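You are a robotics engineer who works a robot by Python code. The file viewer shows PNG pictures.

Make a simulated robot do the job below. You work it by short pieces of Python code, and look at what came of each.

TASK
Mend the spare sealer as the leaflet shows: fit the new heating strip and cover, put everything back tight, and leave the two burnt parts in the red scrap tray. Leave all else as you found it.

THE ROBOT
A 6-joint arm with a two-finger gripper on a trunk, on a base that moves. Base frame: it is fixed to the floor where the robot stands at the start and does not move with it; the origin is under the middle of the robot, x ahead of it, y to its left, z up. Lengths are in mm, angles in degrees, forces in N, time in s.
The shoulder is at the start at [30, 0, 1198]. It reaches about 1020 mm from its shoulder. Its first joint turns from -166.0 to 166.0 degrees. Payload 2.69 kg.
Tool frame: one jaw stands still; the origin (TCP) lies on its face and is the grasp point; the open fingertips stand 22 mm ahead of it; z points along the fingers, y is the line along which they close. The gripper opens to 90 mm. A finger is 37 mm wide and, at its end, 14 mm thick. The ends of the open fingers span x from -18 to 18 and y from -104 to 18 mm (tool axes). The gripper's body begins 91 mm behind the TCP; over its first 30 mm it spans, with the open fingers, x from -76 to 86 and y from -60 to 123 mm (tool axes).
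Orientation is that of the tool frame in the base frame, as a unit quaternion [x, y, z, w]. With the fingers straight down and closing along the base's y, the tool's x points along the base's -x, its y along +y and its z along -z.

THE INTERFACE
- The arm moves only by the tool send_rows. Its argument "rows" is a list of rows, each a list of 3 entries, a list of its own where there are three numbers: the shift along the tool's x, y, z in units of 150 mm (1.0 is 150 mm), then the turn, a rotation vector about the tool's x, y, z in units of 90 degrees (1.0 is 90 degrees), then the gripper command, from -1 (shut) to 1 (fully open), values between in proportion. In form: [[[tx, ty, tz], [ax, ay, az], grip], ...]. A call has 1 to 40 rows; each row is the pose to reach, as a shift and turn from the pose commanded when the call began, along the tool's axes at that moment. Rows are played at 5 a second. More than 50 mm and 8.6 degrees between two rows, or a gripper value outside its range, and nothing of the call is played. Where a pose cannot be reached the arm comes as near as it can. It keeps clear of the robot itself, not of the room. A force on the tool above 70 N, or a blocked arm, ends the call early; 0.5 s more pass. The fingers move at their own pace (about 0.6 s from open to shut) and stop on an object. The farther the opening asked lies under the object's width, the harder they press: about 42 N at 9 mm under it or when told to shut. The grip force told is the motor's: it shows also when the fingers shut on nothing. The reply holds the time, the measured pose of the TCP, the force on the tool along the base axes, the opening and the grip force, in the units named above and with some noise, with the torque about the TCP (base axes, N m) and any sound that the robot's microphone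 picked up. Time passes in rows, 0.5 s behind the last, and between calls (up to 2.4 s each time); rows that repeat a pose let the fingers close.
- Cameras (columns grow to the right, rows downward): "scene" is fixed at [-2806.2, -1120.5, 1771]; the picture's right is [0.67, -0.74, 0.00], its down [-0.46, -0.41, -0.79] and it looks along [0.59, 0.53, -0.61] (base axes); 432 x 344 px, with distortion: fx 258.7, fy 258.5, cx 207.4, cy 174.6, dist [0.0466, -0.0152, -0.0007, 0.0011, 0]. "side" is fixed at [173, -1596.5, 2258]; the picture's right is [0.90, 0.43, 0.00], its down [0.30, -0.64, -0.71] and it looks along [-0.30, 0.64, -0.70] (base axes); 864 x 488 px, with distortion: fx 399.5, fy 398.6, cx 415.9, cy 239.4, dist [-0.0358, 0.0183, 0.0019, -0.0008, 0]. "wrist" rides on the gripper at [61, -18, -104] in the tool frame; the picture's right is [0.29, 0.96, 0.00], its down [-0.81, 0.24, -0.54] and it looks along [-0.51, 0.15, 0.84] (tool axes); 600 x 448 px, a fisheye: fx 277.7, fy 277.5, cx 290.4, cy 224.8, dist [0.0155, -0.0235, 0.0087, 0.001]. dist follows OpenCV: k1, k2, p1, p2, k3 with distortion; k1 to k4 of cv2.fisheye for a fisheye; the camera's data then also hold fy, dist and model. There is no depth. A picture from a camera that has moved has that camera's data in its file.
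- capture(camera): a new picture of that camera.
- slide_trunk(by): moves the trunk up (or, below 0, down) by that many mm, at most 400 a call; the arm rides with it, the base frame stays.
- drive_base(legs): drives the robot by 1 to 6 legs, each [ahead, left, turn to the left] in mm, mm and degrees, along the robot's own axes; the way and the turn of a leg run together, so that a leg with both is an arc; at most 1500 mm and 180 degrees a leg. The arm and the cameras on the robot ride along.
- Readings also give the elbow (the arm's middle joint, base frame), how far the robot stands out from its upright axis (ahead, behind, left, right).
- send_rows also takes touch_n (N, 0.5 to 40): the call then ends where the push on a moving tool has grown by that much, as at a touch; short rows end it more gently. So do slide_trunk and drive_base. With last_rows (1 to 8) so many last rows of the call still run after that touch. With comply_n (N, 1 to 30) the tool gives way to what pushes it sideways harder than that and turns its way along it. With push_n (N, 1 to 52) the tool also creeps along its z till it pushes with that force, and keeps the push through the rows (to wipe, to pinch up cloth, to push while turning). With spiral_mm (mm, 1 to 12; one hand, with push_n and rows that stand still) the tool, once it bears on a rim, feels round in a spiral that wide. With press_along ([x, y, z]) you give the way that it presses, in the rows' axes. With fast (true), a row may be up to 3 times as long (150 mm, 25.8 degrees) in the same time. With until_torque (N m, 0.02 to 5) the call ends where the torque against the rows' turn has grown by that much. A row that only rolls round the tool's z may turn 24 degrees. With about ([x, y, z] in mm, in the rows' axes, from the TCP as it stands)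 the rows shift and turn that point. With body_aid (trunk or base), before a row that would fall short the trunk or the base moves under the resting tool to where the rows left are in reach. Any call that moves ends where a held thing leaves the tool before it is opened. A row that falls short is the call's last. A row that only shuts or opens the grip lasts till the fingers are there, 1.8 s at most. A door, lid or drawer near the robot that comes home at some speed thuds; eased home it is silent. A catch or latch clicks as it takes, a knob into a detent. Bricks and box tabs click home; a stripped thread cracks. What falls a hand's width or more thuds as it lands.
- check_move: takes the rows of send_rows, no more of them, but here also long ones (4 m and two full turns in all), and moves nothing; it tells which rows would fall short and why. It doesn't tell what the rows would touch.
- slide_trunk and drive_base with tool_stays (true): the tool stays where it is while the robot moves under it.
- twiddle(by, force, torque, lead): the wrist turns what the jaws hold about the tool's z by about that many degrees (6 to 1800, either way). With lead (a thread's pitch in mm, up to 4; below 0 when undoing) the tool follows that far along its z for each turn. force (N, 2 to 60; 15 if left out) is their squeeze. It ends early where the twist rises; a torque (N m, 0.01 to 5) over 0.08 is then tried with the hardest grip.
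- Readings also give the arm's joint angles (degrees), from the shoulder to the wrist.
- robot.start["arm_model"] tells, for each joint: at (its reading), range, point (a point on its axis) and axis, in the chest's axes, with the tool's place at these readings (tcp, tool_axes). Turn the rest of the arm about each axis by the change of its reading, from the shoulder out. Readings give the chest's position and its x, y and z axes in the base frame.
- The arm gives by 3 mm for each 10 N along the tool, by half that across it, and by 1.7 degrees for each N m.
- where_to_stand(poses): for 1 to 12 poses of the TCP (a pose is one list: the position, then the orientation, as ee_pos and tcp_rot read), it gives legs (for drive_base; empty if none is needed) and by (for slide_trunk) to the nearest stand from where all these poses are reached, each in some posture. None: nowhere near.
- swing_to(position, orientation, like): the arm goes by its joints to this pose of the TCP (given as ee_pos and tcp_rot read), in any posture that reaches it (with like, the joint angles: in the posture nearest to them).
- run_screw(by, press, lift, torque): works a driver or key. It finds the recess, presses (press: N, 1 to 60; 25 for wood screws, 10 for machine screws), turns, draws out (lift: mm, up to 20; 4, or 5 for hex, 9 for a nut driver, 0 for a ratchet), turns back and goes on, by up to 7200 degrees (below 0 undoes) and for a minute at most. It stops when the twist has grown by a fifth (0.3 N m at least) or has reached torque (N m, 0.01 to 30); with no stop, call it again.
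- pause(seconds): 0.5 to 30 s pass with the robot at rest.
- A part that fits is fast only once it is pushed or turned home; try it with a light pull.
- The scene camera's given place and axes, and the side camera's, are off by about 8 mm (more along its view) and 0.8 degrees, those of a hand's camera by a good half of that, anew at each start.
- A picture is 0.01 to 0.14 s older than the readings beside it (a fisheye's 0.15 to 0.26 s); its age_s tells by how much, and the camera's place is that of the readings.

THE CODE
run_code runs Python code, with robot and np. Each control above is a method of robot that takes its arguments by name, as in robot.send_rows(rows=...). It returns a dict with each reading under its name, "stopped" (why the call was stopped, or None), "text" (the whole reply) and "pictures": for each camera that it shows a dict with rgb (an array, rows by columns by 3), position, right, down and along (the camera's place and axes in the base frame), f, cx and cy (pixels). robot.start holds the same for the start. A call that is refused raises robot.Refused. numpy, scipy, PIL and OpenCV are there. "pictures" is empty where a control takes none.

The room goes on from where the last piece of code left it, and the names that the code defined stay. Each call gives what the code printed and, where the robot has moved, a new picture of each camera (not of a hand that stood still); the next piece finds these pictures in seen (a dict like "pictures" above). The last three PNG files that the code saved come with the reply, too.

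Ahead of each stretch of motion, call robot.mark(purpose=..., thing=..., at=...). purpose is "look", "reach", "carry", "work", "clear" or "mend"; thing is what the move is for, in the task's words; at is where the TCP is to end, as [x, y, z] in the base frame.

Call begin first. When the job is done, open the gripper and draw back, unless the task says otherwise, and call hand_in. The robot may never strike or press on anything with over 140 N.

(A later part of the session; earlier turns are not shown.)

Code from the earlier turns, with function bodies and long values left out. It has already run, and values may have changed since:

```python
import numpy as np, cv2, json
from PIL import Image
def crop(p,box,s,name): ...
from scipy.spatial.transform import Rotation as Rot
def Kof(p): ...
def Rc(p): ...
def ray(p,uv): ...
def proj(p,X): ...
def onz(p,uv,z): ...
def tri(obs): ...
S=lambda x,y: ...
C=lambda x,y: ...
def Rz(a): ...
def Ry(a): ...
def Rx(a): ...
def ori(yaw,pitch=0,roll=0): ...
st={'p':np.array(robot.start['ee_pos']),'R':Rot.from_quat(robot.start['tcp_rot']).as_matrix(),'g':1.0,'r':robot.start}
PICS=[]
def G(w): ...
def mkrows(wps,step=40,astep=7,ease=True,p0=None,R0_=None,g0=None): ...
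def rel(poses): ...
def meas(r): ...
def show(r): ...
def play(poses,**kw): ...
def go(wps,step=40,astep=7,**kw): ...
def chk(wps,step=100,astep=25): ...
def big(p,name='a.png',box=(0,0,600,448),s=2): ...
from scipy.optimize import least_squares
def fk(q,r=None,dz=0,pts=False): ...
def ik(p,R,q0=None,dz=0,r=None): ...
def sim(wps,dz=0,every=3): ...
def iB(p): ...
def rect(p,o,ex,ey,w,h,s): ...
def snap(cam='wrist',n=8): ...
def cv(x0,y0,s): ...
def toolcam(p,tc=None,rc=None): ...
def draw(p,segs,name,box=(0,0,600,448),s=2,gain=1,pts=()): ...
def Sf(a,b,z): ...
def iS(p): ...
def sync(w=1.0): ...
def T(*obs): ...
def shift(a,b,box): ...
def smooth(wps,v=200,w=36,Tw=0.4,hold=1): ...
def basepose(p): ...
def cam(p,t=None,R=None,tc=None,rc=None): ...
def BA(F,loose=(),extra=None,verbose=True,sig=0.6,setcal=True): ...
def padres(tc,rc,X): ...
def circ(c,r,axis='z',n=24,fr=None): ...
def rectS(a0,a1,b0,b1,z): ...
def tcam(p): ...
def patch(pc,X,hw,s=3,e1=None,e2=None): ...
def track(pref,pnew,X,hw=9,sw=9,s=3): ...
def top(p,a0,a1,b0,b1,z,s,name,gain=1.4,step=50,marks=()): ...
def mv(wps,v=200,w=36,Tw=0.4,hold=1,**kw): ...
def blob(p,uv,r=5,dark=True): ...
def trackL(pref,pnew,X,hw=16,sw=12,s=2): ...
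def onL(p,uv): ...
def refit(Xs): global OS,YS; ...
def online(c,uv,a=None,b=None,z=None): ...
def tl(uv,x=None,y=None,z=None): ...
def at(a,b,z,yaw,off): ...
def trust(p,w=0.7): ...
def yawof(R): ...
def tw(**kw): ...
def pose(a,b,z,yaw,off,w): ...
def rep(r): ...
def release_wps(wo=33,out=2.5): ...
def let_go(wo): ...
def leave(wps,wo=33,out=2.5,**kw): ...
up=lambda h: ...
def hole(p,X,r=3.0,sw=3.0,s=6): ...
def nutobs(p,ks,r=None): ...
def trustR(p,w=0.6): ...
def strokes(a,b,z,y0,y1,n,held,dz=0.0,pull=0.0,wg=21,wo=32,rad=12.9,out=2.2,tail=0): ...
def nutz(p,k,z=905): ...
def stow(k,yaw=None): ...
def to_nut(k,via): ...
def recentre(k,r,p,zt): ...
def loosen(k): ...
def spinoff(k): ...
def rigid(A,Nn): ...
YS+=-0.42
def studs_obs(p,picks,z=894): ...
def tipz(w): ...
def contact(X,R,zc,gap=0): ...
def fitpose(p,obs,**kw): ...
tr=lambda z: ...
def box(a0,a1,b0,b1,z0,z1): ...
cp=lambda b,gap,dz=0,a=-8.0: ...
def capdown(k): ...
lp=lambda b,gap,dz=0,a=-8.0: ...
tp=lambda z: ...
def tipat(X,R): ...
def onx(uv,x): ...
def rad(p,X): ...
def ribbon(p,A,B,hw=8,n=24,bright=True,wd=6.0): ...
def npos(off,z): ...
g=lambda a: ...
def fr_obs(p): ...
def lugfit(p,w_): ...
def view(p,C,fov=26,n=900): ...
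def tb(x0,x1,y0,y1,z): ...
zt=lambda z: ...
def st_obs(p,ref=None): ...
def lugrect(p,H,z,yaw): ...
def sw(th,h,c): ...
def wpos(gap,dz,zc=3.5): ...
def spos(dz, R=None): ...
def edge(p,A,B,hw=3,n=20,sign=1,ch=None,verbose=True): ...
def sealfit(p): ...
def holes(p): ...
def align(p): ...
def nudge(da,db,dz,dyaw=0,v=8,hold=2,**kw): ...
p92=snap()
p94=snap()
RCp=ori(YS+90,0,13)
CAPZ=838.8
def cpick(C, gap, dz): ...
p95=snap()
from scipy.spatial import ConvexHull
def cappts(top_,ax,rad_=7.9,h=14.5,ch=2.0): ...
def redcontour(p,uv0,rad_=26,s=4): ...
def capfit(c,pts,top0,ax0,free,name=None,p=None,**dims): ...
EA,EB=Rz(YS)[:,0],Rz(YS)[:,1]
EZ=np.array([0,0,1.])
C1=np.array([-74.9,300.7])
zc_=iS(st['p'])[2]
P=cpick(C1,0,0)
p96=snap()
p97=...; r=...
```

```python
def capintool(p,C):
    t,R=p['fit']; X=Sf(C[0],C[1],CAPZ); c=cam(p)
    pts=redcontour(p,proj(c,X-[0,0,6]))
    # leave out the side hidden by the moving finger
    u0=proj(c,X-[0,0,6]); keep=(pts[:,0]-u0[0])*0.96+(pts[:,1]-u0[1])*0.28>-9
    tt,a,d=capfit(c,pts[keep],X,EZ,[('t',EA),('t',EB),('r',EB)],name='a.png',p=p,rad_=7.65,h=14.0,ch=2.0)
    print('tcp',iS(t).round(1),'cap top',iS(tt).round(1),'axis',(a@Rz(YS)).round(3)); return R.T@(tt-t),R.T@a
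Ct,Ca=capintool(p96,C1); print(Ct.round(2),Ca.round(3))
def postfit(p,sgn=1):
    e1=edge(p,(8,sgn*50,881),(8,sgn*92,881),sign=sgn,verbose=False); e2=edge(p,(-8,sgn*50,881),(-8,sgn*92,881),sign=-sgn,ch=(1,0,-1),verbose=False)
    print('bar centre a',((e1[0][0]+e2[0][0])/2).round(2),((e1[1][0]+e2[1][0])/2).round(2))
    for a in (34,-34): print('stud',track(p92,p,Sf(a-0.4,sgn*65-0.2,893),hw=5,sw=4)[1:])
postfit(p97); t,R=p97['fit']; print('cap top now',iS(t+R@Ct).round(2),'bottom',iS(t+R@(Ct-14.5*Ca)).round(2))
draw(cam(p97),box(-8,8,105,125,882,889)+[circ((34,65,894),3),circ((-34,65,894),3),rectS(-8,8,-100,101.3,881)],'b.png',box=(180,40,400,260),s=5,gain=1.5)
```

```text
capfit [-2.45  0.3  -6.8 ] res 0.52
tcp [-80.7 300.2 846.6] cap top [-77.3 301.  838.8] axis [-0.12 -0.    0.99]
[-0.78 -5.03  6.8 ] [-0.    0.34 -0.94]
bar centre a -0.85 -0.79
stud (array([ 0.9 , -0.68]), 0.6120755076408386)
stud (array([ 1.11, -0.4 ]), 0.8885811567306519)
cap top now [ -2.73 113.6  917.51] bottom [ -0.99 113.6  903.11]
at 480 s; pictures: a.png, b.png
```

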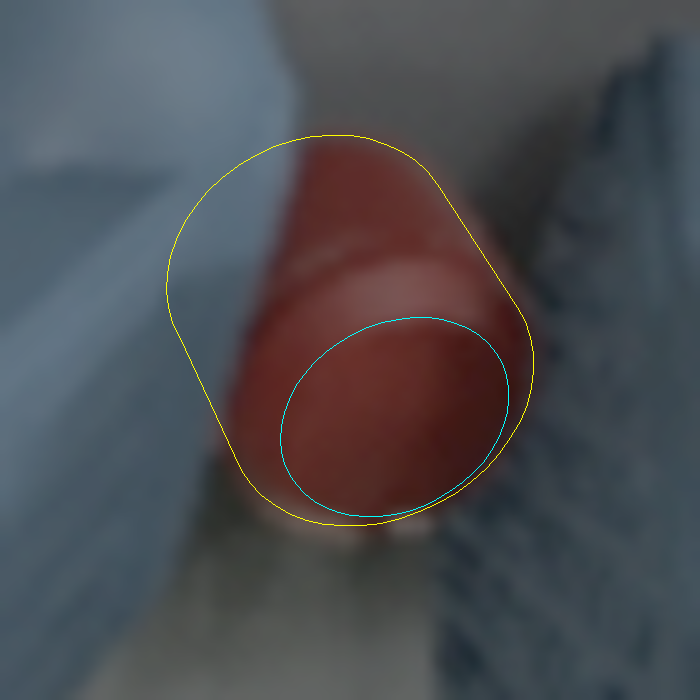

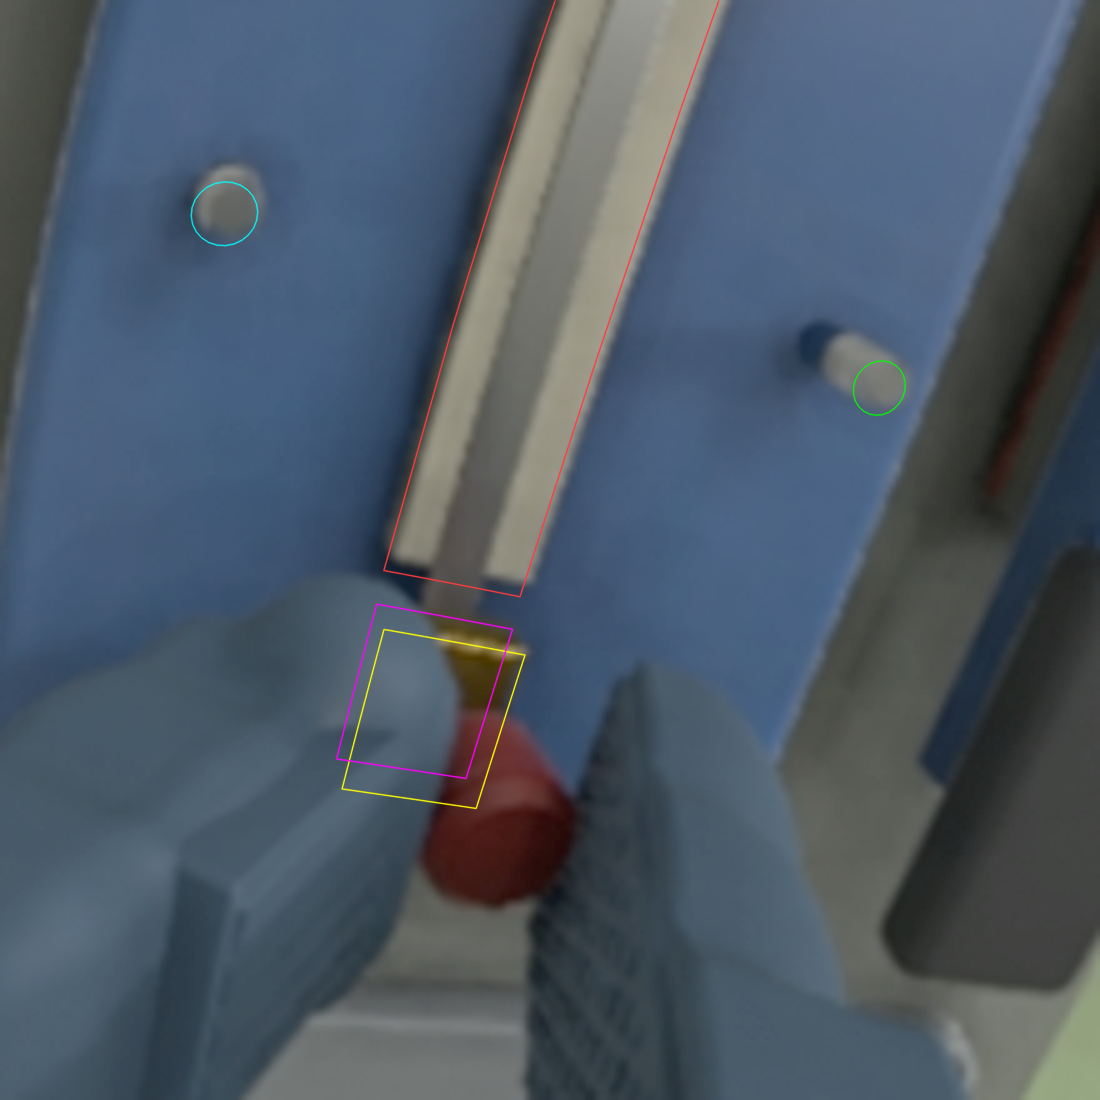

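```python
def crop(p,uv,r_=28,s=9):
    x,y=int(uv[0]),int(uv[1]); a=p['rgb'][y-r_:y+r_,x-r_:x+r_].astype(np.float32); a=(a/np.percentile(a,99))**(1/1.5)*255
    return cv2.resize(np.clip(a,0,255).astype(np.uint8),None,fx=s,fy=s,interpolation=cv2.INTER_LANCZOS4)
ims=[crop(PICS[59],(272,183)),crop(PICS[62],(264,197)),crop(PICS[65],(280,190)),crop(p95,(260,176)),crop(p95,(254,295)),crop(p97,(279,202))]
Image.fromarray(np.vstack([np.hstack(ims[:3]),np.hstack(ims[3:])])).save('a.png')
```

```text
at 480 s; pictures: a.png
```

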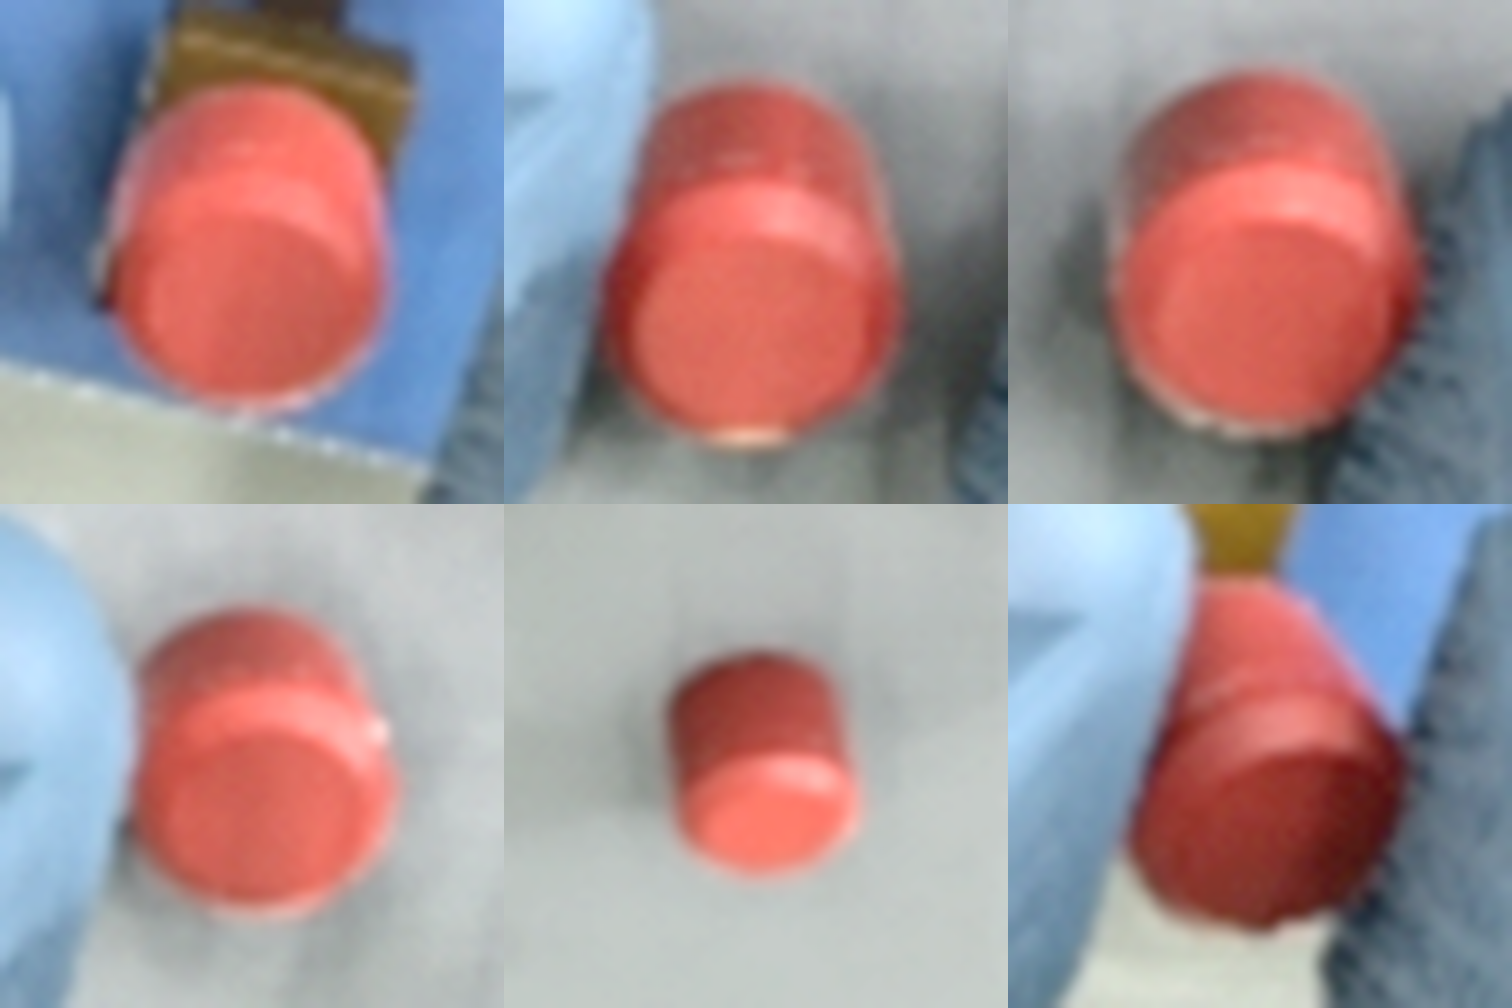

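```python
DIM=dict(rh=8.0,rb=7.5,rt=6.2,ch=2.0,h=14.5)
def cap3(top_,ax,rh,rb,rt,ch,h,n=64):
    ax=ax/np.linalg.norm(ax); e1=np.cross(ax,[1,0.3,0]);e1/=np.linalg.norm(e1);e2=np.cross(ax,e1); t=np.linspace(0,2*np.pi,n,endpoint=False); C=np.outer(np.cos(t),e1)+np.outer(np.sin(t),e2)
    return np.vstack([top_+C*rt,top_-ax*ch+C*rh,top_-ax*h+C*rb])
def hullE(c,t,a,d):
    uv=proj(c,cap3(t,a,**d)); h=ConvexHull(uv); return h.equations,uv[h.vertices],uv
def edgepts(p,c,t,a,d,mask=None,sw=3):
    E,V,_=hullE(c,t,a,d); V=np.vstack([V,V[:1]]); L=np.r_[0,np.cumsum(np.linalg.norm(np.diff(V,axis=0),axis=1))]; ss=np.arange(0,L[-1],1.5); Q=np.c_[np.interp(ss,L,V[:,0]),np.interp(ss,L,V[:,1])]
    im=p['rgb'].astype(np.float32); q=np.ascontiguousarray(im[...,0]-(im[...,1]+im[...,2])/2); out=[]; s=np.arange(-sw,sw+.01,.1)
    for x in Q:
        if mask is not None and not mask(x): continue
        n=E[(E[:,:2]@x+E[:,2]).argmax(),:2]; uv=(x+np.outer(s,n)).astype(np.float32); v=cv2.remap(q,uv[:,:1],uv[:,1:],cv2.INTER_CUBIC).ravel()
        gr=-np.gradient(cv2.GaussianBlur(v.reshape(-1,1),(0,0),4).ravel()); k=gr.argmax()
        if 2<k<len(s)-3 and gr[k]>0.4: out.append(x+s[k]*n)
    return np.array(out)
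def sd(c,pts,t,a,d):
    E=hullE(c,t,a,d)[0]; return (pts@E[:,:2].T+E[:,2]).max(1)
views=[(PICS[59],Sf(0,114.6,903.5),None),(PICS[62],Sf(-96,400,CAPZ),lambda x:x[0]>256),(PICS[65],Sf(-74,300.5,CAPZ),None),(p95,Sf(-74.9,300.7,CAPZ),lambda x:x[0]>250),(p95,Sf(*online(cam(p95),(254.5,301.5),z=CAPZ)),None)]
views[1]=(PICS[62],Sf(*online(cam(PICS[62]),(263.4,205.2),z=CAPZ)),views[1][2])
x=np.zeros(14); keys=['rh','rb','h','rt']
for it in range(3):
    un=lambda x:([X+EA*x[2*i]+EB*x[2*i+1] for i,(p,X,m) in enumerate(views)],dict(DIM,**{k:DIM[k]+x[10+j] for j,k in enumerate(keys)}))
    Xs,d=un(x); P_=[edgepts(p,cam(p),Xs[i],EZ,d,m) for i,(p,X,m) in enumerate(views)]; cs=[cam(v[0]) for v in views]
    f=lambda x:np.r_[np.concatenate([sd(cs[i],P_[i],un(x)[0][i],EZ,un(x)[1]) for i in range(5)]),x[13]*3]
    s=least_squares(f,x,loss='cauchy',f_scale=0.4); x=s.x
Xs,DIMF=un(x); print(DIMF,[iS(X).round(1) for X in Xs],np.median(np.abs(s.fun)))
def capingrip(p,X,name='a.png'):
    c=cam(p); x=np.zeros(4); un=lambda x:(X+EA*x[0]+EB*x[1],Rot.from_rotvec(np.radians(x[2]*EB+x[3]*EA)).apply(EZ))
    m=lambda u:(u[0]-267)*0.96+(u[1]-200)*0.28>1.5
    for it in range(4):
        pts=edgepts(p,c,*un(x),DIMF,m); s=least_squares(lambda x:np.r_[sd(c,pts,*un(x),DIMF),x[3]*0.15],x,loss='cauchy',f_scale=0.4); x=s.x
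    t,a=un(x); print('fit',x.round(2),'res',np.median(np.abs(s.fun)).round(2),len(pts),'top',iS(t).round(2),'bottom',iS(t-a*DIMF['h']).round(2))
    E,V,uv=hullE(c,t,a,DIMF); b=(244,165); im=cv2.resize(g(p['rgb'][b[1]:b[1]+70,b[0]:b[0]+70]),None,fx=10,fy=10,interpolation=cv2.INTER_CUBIC)
    cv2.polylines(im,[np.int32((V-b+.5)*10)],True,(255,255,0),1); cv2.polylines(im,[np.int32((uv[:64]-b+.5)*10)],True,(0,255,255),1)
    for q in pts: cv2.circle(im,tuple(np.int32((q-b+.5)*10).tolist()),2,(0,255,0),-1)
    Image.fromarray(im).save(name); tt,R=p['fit']; return R.T@(t-tt),R.T@a
Ct,Ca=capingrip(p96,Sf(-76.5,301,CAPZ)); print(Ct.round(2),Ca.round(3))
t,R=p97['fit']; print(capingrip(p97,t+R@Ct,'b.png'))
```

```text
{'rh': np.float64(7.918324477672106), 'rb': np.float64(7.690864778623056), 'rt': np.float64(6.024729550285792), 'ch': 2.0, 'h': np.float64(13.236544105976396)} [array([  0.2, 114.3, 903.5]), array([-96.1, 400.2, 838.8]), array([-74. , 299.7, 838.8]), array([-74.8, 300.8, 838.8]), array([-95.7, 398.9, 838.8])] 0.2623436443444689
fit [-0.54 -0.04 -3.94  0.49] res 0.3 51 top [-77.04 300.96 838.8 ] bottom [-76.13 301.08 825.6 ]
[-0.74 -5.33  6.73] [ 0.01  0.3  -0.95]
fit [ 0.33 -0.52 -1.97  2.69] res 0.26 51 top [ -2.09 113.04 917.51] bottom [ -1.64 113.66 904.3 ]
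(array([-0.22, -5.66,  6.65]), array([ 0.05,  0.26, -0.96]))
at 480 s; pictures: a.png, b.png
```

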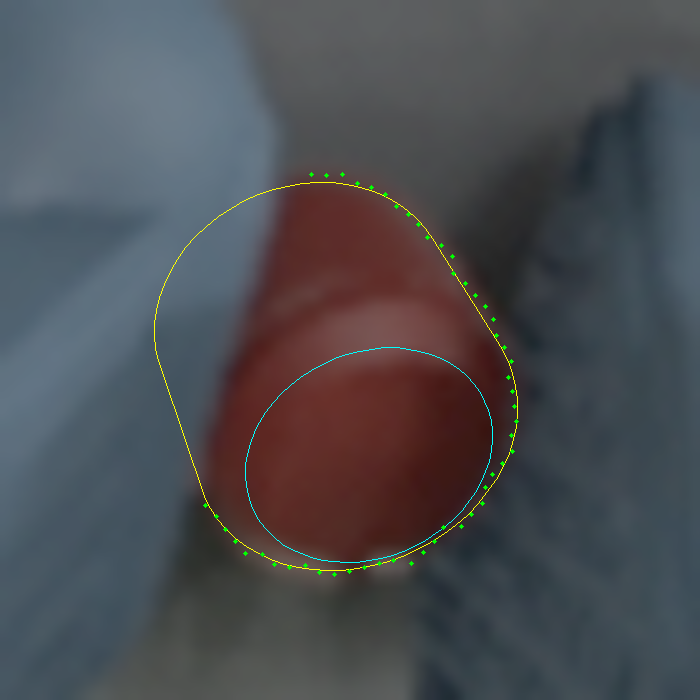

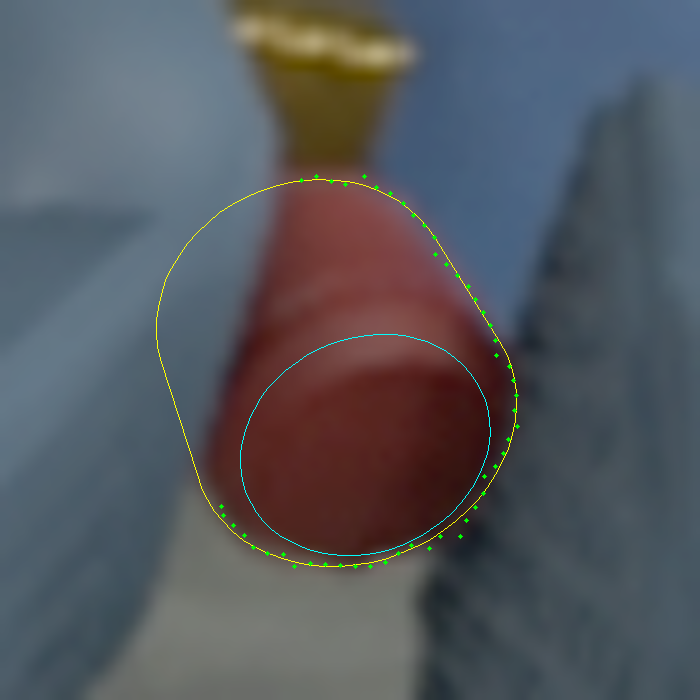

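```python
Cb=np.array([-0.9,-9.2,19.3]); RI=ori(YS+90,0,15.7)
trust(p97,1.0);trustR(p97,.8)
def cput(Pq,z): return Sf(Pq[0],Pq[1],z)-RI@Cb
PL=np.array([-0.5,114.4])
robot.mark(purpose='carry',thing='red cap',at=cput(PL,889).tolist())
r=mv([(cput(PL,899.5),RI,None,12)],hold=2,Tw=0.2)
p98=snap(); fitpose(p98,[]); postfit(p98); t,R=p98['fit']; print('bottom',iS(t+R@Cb).round(2))
draw(cam(p98),box(-8,8,105,125,882,889)+[circ((34,65,894),3),circ((-34,65,894),3),rectS(-8,8,-100,100.3,881)],'b.png',box=(180,40,400,260),s=5,gain=1.5)
```

```text
t 481.2 pos [583.4, 133.7, 920.5] F [0.3, 0.3, 0.2] T [-0.02, -0.01, 0.0] w 13.6 ff 32.9 J [-10.3, 52.5, 0.0, 87.5, 10.1, 53.3, -65.3] stop None
    mean force: [-0.18, 0.36, -0.29] | joints allow a turn about the tool's z of: [230.0, -100.0]
    S [ -5.1 113.3 920.5] err [-0.9 -0.2 -0.1] rot err [ 0.02 -0.39  0.25] F(S) [0.2 0.4 0.2]
fit tcp [ -4.2 113.  920.3] d [-0.  -0.4 -0.3] [-0.    0.01 -0.01] res [] leaf 1 0.04
bar centre a -0.71 -0.66
stud (array([ 1.08, -0.62]), 0.5853684544563293)
stud (array([ 0.23, -0.41]), 0.8780164122581482)
bottom [ -0.44 113.94 899.27]
at 481 s; pictures: scene, wrist, side, b.png
```

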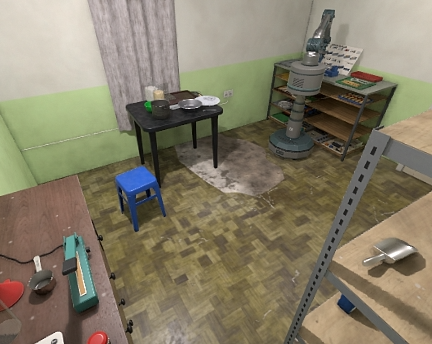

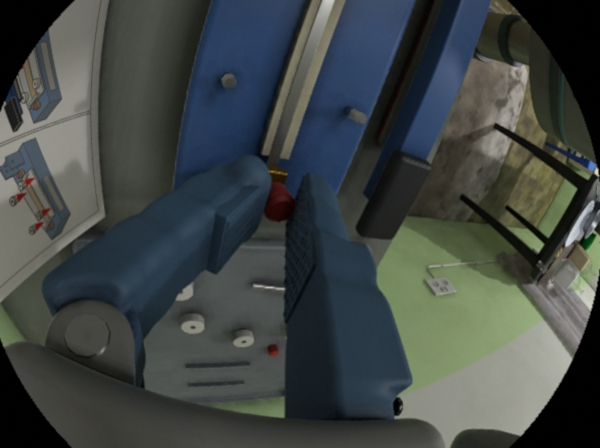

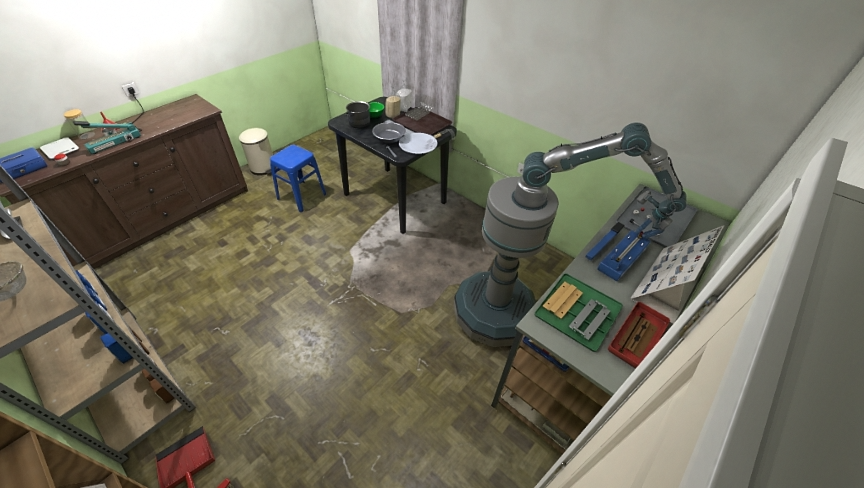

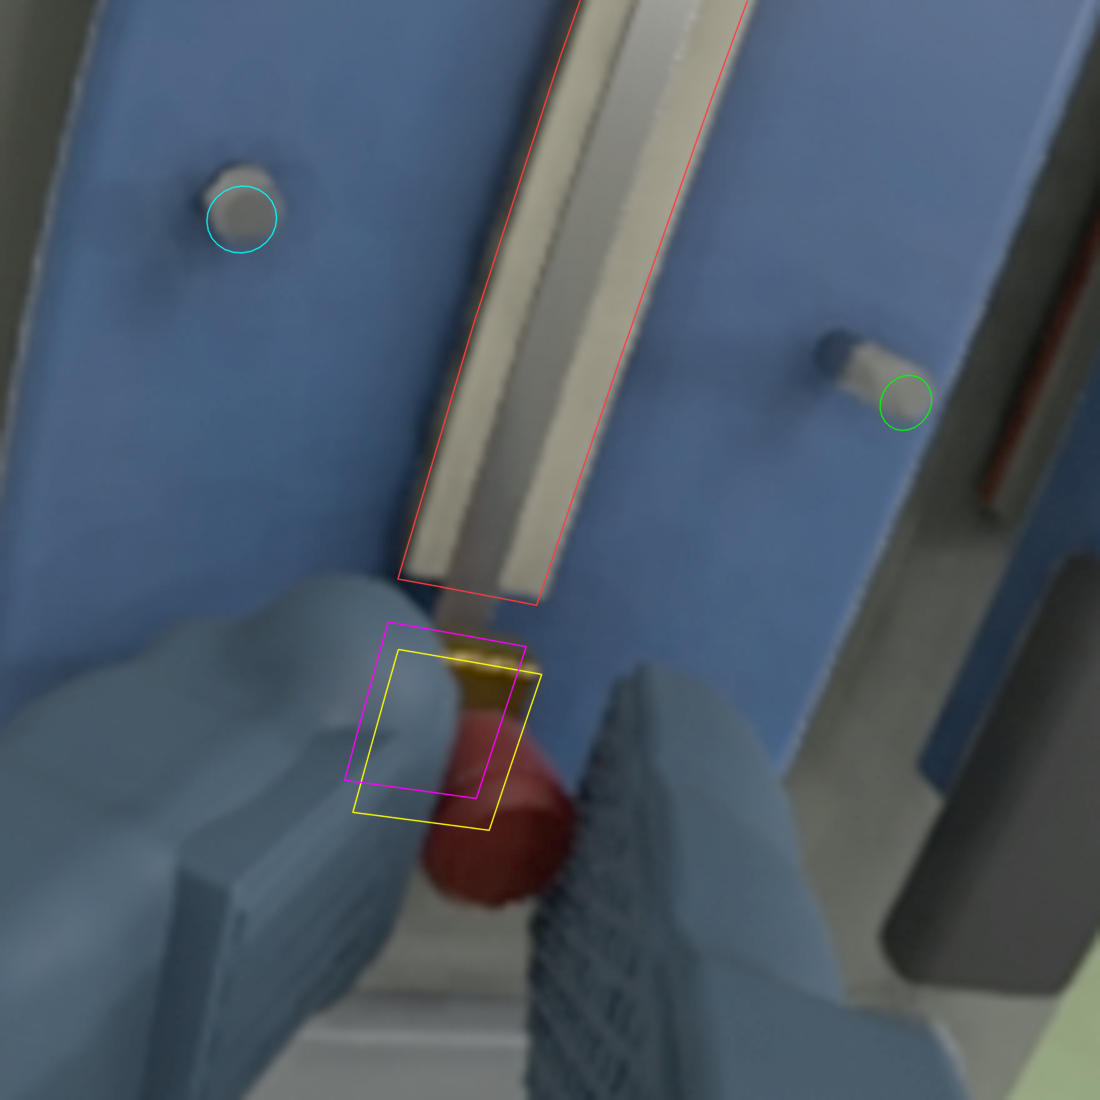

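```python
robot.mark(purpose='work',thing='red cap',at=cput(PL,889).tolist())
p0=st['p'].copy()
r=mv([(p0+Rz(YS)@np.array([0,0.4,-1.5]),None,None,7),(p0+Rz(YS)@np.array([0,0.4,-14]),None,None,7)],touch_n=4,hold=2,Tw=0.2)
p99=snap(); fitpose(p99,[]); t,R=p99['fit']; print('bottom',iS(t+R@Cb).round(2))
im=np.hstack([g(p98['rgb'][140:260,220:340]),g(p99['rgb'][140:260,220:340])]); Image.fromarray(im).resize((1440,720),Image.BICUBIC).save('a.png')
```

```text
t 483.5 pos [583.0, 134.3, 912.9] F [-1.0, 1.1, 2.6] T [0.02, 0.05, 0.01] w 13.6 ff 32.8 J [-10.3, 53.3, 0.0, 87.1, 10.2, 52.9, -65.4] stop stopped in row 9: the force on the tool changed by as much as was asked; the commanded pose now lies on the row's line, as far along as the tool got
    joints allow a turn about the tool's z of: [230.0, -100.0] | stopped in row 9: the force on the tool changed by as much as was asked; the commanded pose now lies on the row's line, as far along as the tool got
    S [ -5.7 113.7 912.9] err [-1.5 -0.2  6.3] rot err [ 0.02 -0.39  0.25] F(S) [-1.3  0.7  2.6]
fit tcp [ -4.2 113.4 913. ] d [ 0.8 -0.9 -0.1] [-0.01 -0.   -0.04] res [] leaf 1 0.12
bottom [ -0.41 114.38 891.97]
at 483 s; pictures: scene, wrist, side, a.png
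```

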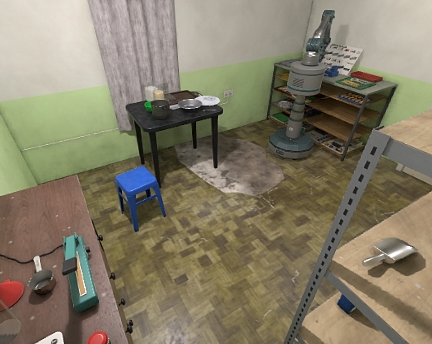

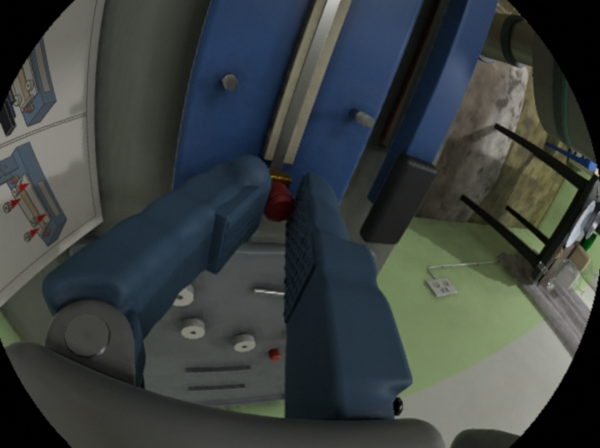

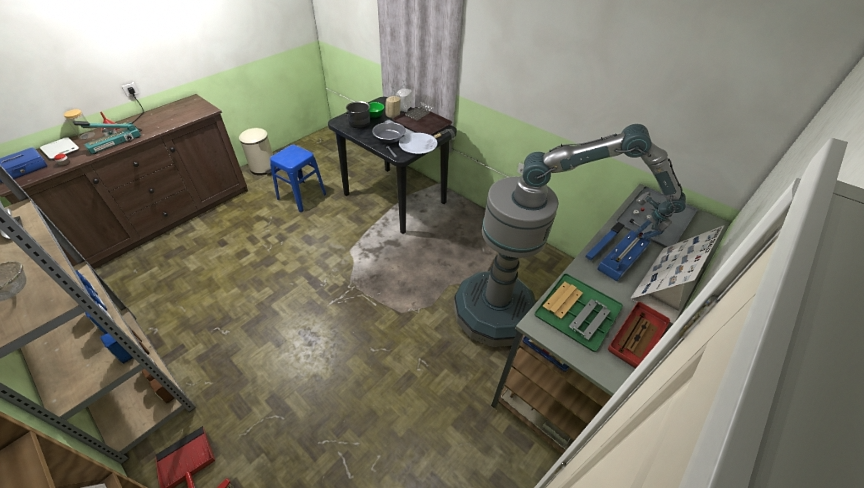

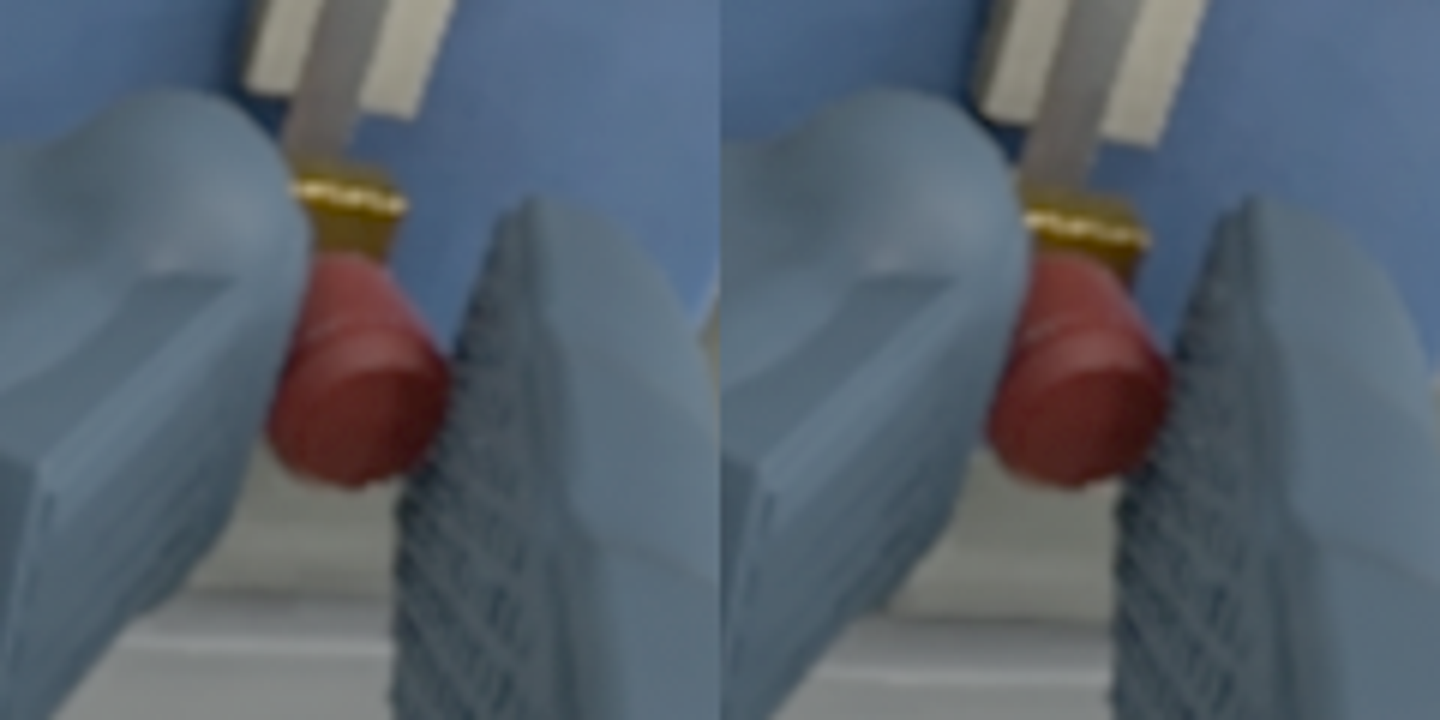

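```python
p0=st['p'].copy()
r=mv([(p0+[0,0,-7],None,None,7)],touch_n=19,hold=2,Tw=0.2)
p100=snap(); fitpose(p100,[]); t,R=p100['fit']; print('bottom',iS(t+R@Cb).round(2))
im=np.hstack([g(p99['rgb'][140:260,220:340]),g(p100['rgb'][140:260,220:340])]); Image.fromarray(im).resize((1440,720),Image.BICUBIC).save('a.png')
```

```text
t 485.2 pos [583.3, 135.7, 911.9] F [-4.4, 0.4, 17.6] T [0.01, 0.11, 0.0] w 13.6 ff 33.1 J [-10.3, 53.9, 0.0, 86.3, 10.3, 53.4, -65.6] stop None
    mean force: [-4.92, 0.4, 16.42] | joints allow a turn about the tool's z of: [230.0, -100.0] | heard: snap
    S [ -5.9 115.2 911.9] err [-1.8  1.3  6. ] rot err [ 0.16 -0.21  0.33] F(S) [-4.2 -1.2 17.6]
fit tcp [ -4.  113.5 911.3] d [ 0.9 -1.6 -0.4] [-0.01  0.01 -0.05] res [] leaf 1 0.14
bottom [ -0.27 114.51 890.23]
at 485 s; pictures: scene, wrist, side, a.png
```

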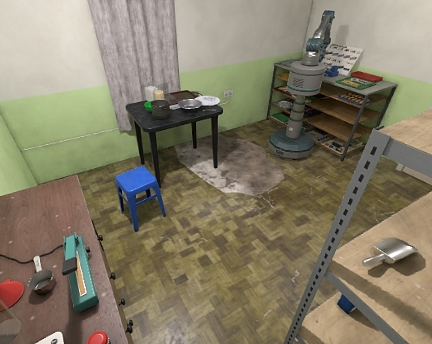

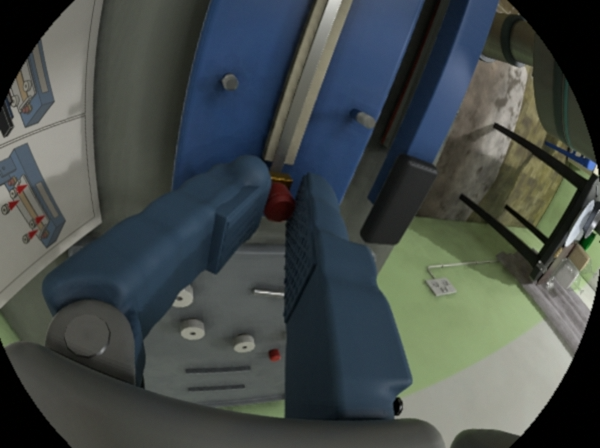

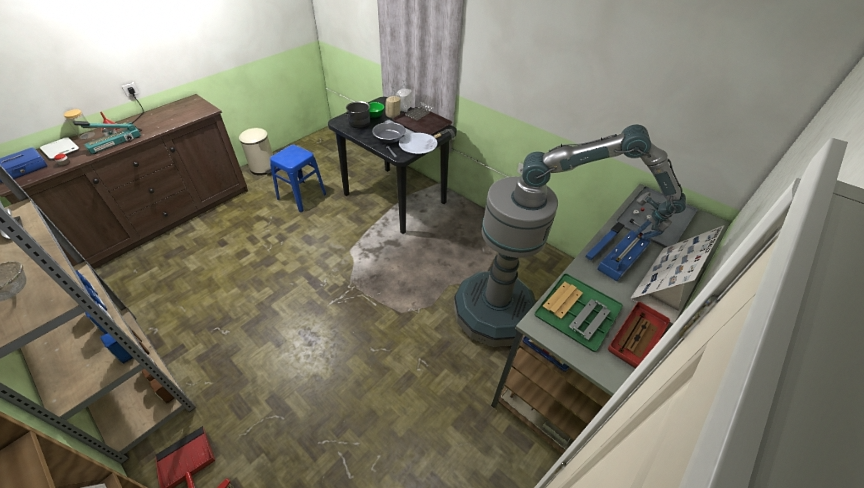

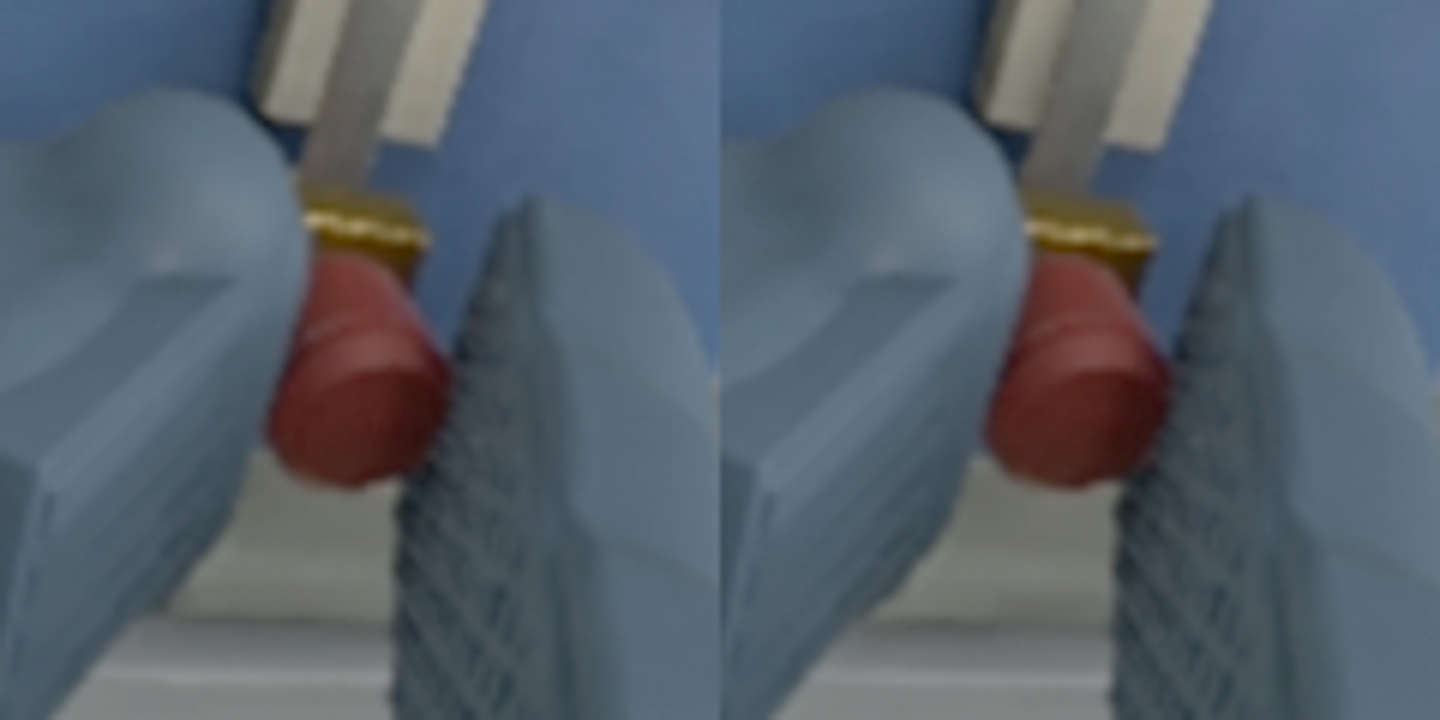

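```python
robot.mark(purpose='work',thing='red cap',at=up(6.3).tolist())
r=mv([(up(6.3),None,None,14)],hold=3,Tw=0.2)
p101=snap(); fitpose(p101,[]); t,R=p101['fit']; print('bottom',iS(t+R@Cb).round(2))
```

```text
t 486.7 pos [583.2, 135.7, 912.0] F [-1.0, 0.9, -3.0] T [0.07, 0.04, 0.0] w 13.6 ff 33.3 J [-10.3, 53.5, 0.0, 87.0, 10.3, 53.0, -65.6] stop None
    mean force: [-1.39, -0.33, -1.3] | joints allow a turn about the tool's z of: [230.0, -100.0]
    S [ -6.  115.1 912. ] err [-1.9  1.2 -0.2] rot err [ 0.16 -0.21  0.33] F(S) [-1.3  0.5 -3. ]
fit tcp [ -4.  113.5 911.4] d [ 0.9 -1.6 -0.4] [-0.01  0.01 -0.05] res [] leaf 1 0.14
bottom [ -0.33 114.47 890.31]
at 487 s; pictures: scene, wrist, side
```

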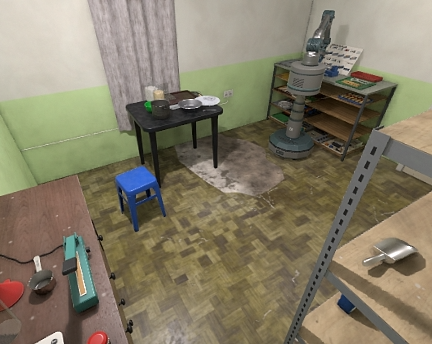

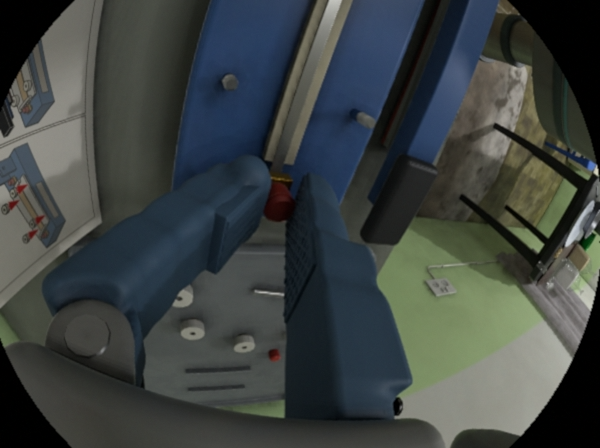

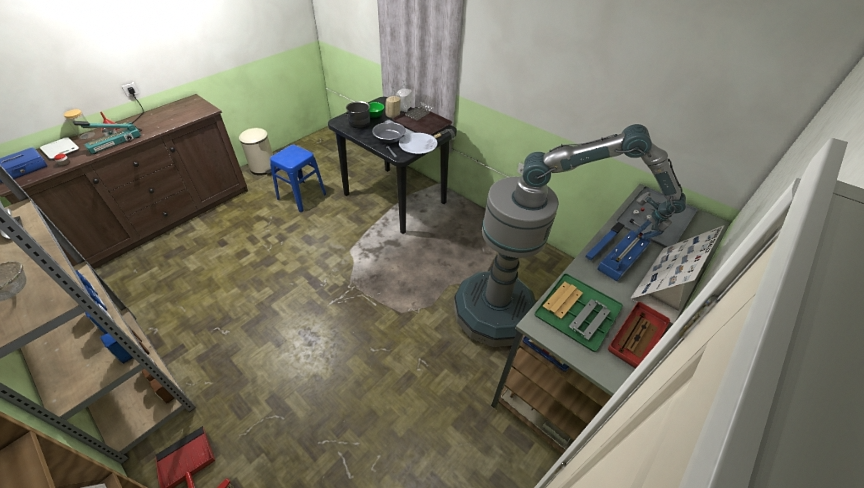

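```python
st['p']=p101['fit'][0]+[0,0,0.3]
C2=np.array([-95.9,399.5]); off5=np.array([0,5.])
robot.mark(purpose='reach',thing='red cap',at=cpick(C2+off5,2,0).tolist())
r=leave([(up(25),None,None,90),(Sf(-55,260,920),RCp,G(26)),(cpick(C2+off5,3.5,42),None,None),(cpick(C2+off5,3.5,24),None,None,70)],wo=22,out=2,v=210,hold=2)
p102=snap(); fitpose(p102,[])
def capfloor(p,C):
    c=cam(p); x=np.zeros(2); X=Sf(C[0],C[1],CAPZ); un=lambda x:X+EA*x[0]+EB*x[1]
    for it in range(3):
        pts=edgepts(p,c,un(x),EZ,DIMF,lambda u:u[0]>251,sw=4); s=least_squares(lambda x:sd(c,pts,un(x),EZ,DIMF),x,loss='cauchy',f_scale=0.4); x=s.x
    print('cap',(C+x).round(1),np.median(np.abs(s.fun)).round(2),len(pts)); return C+x
C2=capfloor(p102,C2)
top(p102,-150,-40,345,455,CAPZ,7,'a.png',step=10,gain=1.4,marks=[(C2[0],C2[1],6),(C2[0],C2[1],8)])
```

```text
t 490.7 pos [598.1, 443.6, 872.8] F [-0.6, 0.6, -0.8] T [0.01, -0.02, 0.01] w 25.9 ff 0.1 J [-34.5, 74.7, 0.0, 46.3, 11.8, 66.3, -39.7] stop None
    mean force: [0.1, 0.03, -0.02] | joints allow a turn about the tool's z of: [210.0, -130.0]
    S [-105.3  407.   872.8] err [-0.1  2.5  2.1] rot err [ 0.23 -0.08  0.39]
cap [-95.4 400.3] 0.28 53
at 491 s; pictures: scene, wrist, side, a.png
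```

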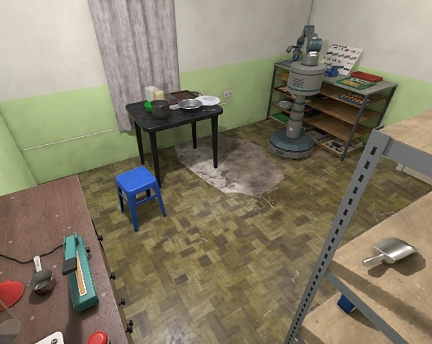

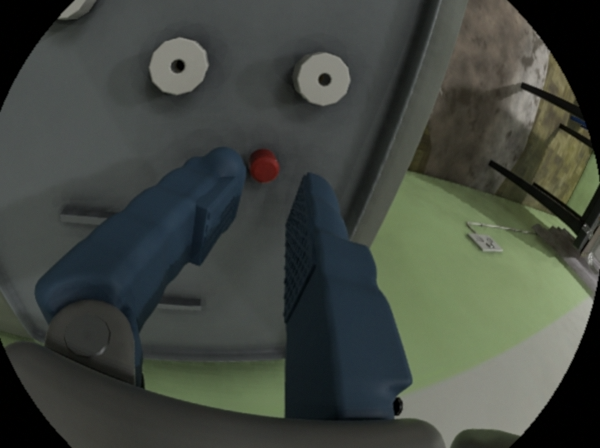

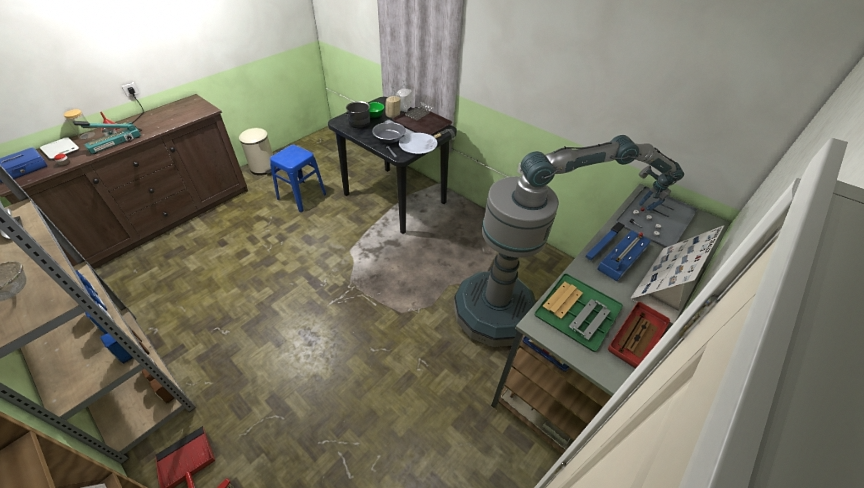

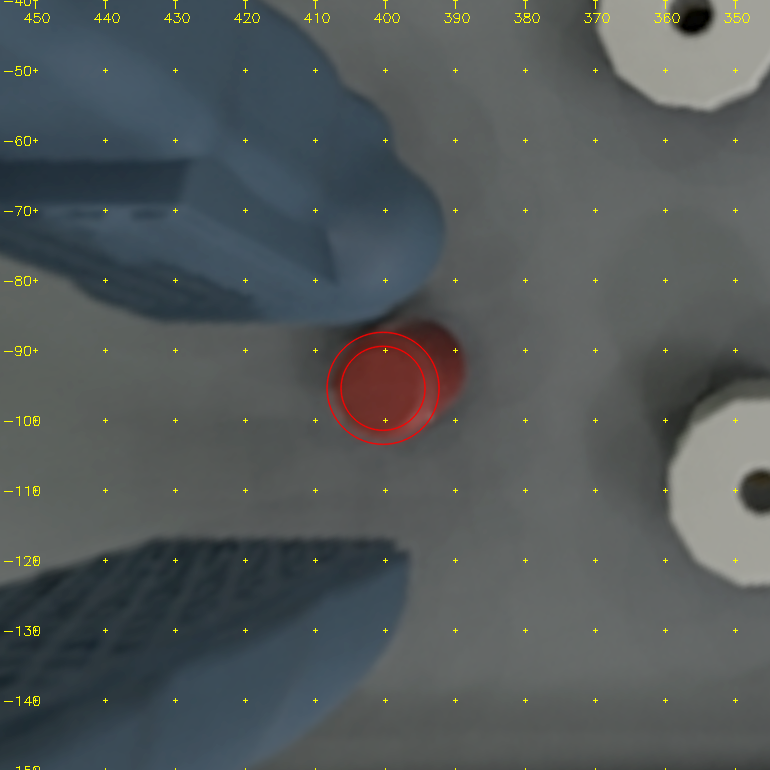

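```python
trust(p102,.85);trustR(p102,.8); Cg=C2+off5
robot.mark(purpose='reach',thing='red cap',at=cpick(Cg,0,0).tolist())
r=mv([(cpick(Cg,2.5,7),RCp,G(21.5),40),(cpick(Cg,2,-2.5),None,None,10)],touch_n=2.2,hold=1,Tw=0.2)
zc_=iS(st['p'])[2]; P=cpick(Cg,-0.5,0); P[2]=zc_-0.2
r=play([(P+RCp[:,1]*0.5,RCp,G(18)),(P,RCp,G(14)),(P,RCp,G(6)),(P,RCp,G(6)),(P,RCp,G(6))])
p103=snap(); fitpose(p103,[])
if r['grip_width']>12.5 and r['finger_force']>20:
    robot.mark(purpose='carry',thing='red cap',at=Sf(-5,-110,926).tolist())
    r=mv([(up(50),None,None,100),(Sf(-45,200,940),None,None),(Sf(-5,-60,940),ori(YS+90,0,15),None),(Sf(-5,-104,932),None,None,120),(Sf(-5,-108,925),None,None,40)],v=220,hold=2)
    p104=snap(); fitpose(p104,[])
    im=np.hstack([g(p103['rgb'][140:260,220:340]),g(p104['rgb'][140:260,220:340])]); Image.fromarray(im).resize((1440,720),Image.BICUBIC).save('a.png')
    draw(cam(p104),box(-8,8,-125,-105,882,889)+[circ((34,-65,894),3),circ((-34,-65,894),3),rectS(-8,8,-100,100.3,881),rectS(16.5,23.5,-174,-132.5,930.5),rectS(-16.5,-23.5,-174,-132.5,930.5)],'b.png',box=(150,40,420,420),s=3,gain=1.5)
```

```text
t 493.2 pos [597.2, 441.5, 846.3] F [0.5, 0.6, -1.1] T [0.01, -0.01, 0.01] w 22.1 ff 0.2 J [-34.4, 77.4, 0.0, 44.7, 11.8, 65.4, -39.7] stop stopped in row 9: the force on the tool changed by as much as was asked; the commanded pose now lies on the row's line, as far along as the tool got
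    joints allow a turn about the tool's z of: [210.0, -130.0] | stopped in row 9: the force on the tool changed by as much as was asked; the commanded pose now lies on the row's line, as far along as the tool got
    S [-105.4  404.7  846.3] err [-2.1 -0.7  2.4] rot err [-0.01  0.05 -0.  ] F(S) [ 0.2  0.7 -1.1]
t 494.6 pos [599.9, 441.0, 847.6] F [0.1, 0.1, 1.2] T [-0.02, 0.03, -0.01] w 13.5 ff 40.1 J [-34.2, 78.2, 0.0, 43.1, 11.7, 66.5, -39.6] stop None
    mean force: [-0.08, -0.01, 0.27] | joints allow a turn about the tool's z of: [210.0, -130.0]
t 499.7 pos [498.9, -71.4, 925.4] F [0.4, 0.2, -0.5] T [0.0, -0.06, -0.01] w 13.5 ff 40.0 J [10.1, 43.8, 0.0, 106.4, 4.1, 44.2, -81.7] stop None
    mean force: [0.0, 0.32, 0.15] | joints allow a turn about the tool's z of: [250.0, -90.0]
    S [  -8.3 -108.5  925.4] err [-3.3 -0.5  0.4] rot err [-0.1  -0.22 -0.12] F(S) [ 0.3  0.3 -0.5]
fit tcp [  -6.8 -109.7  925.3] d [ 1.3 -1.7 -0.3] [-0.02  0.01 -0.07] res [] leaf 1 0.21
at 500 s; pictures: scene, wrist, side, a.png, b.png
```

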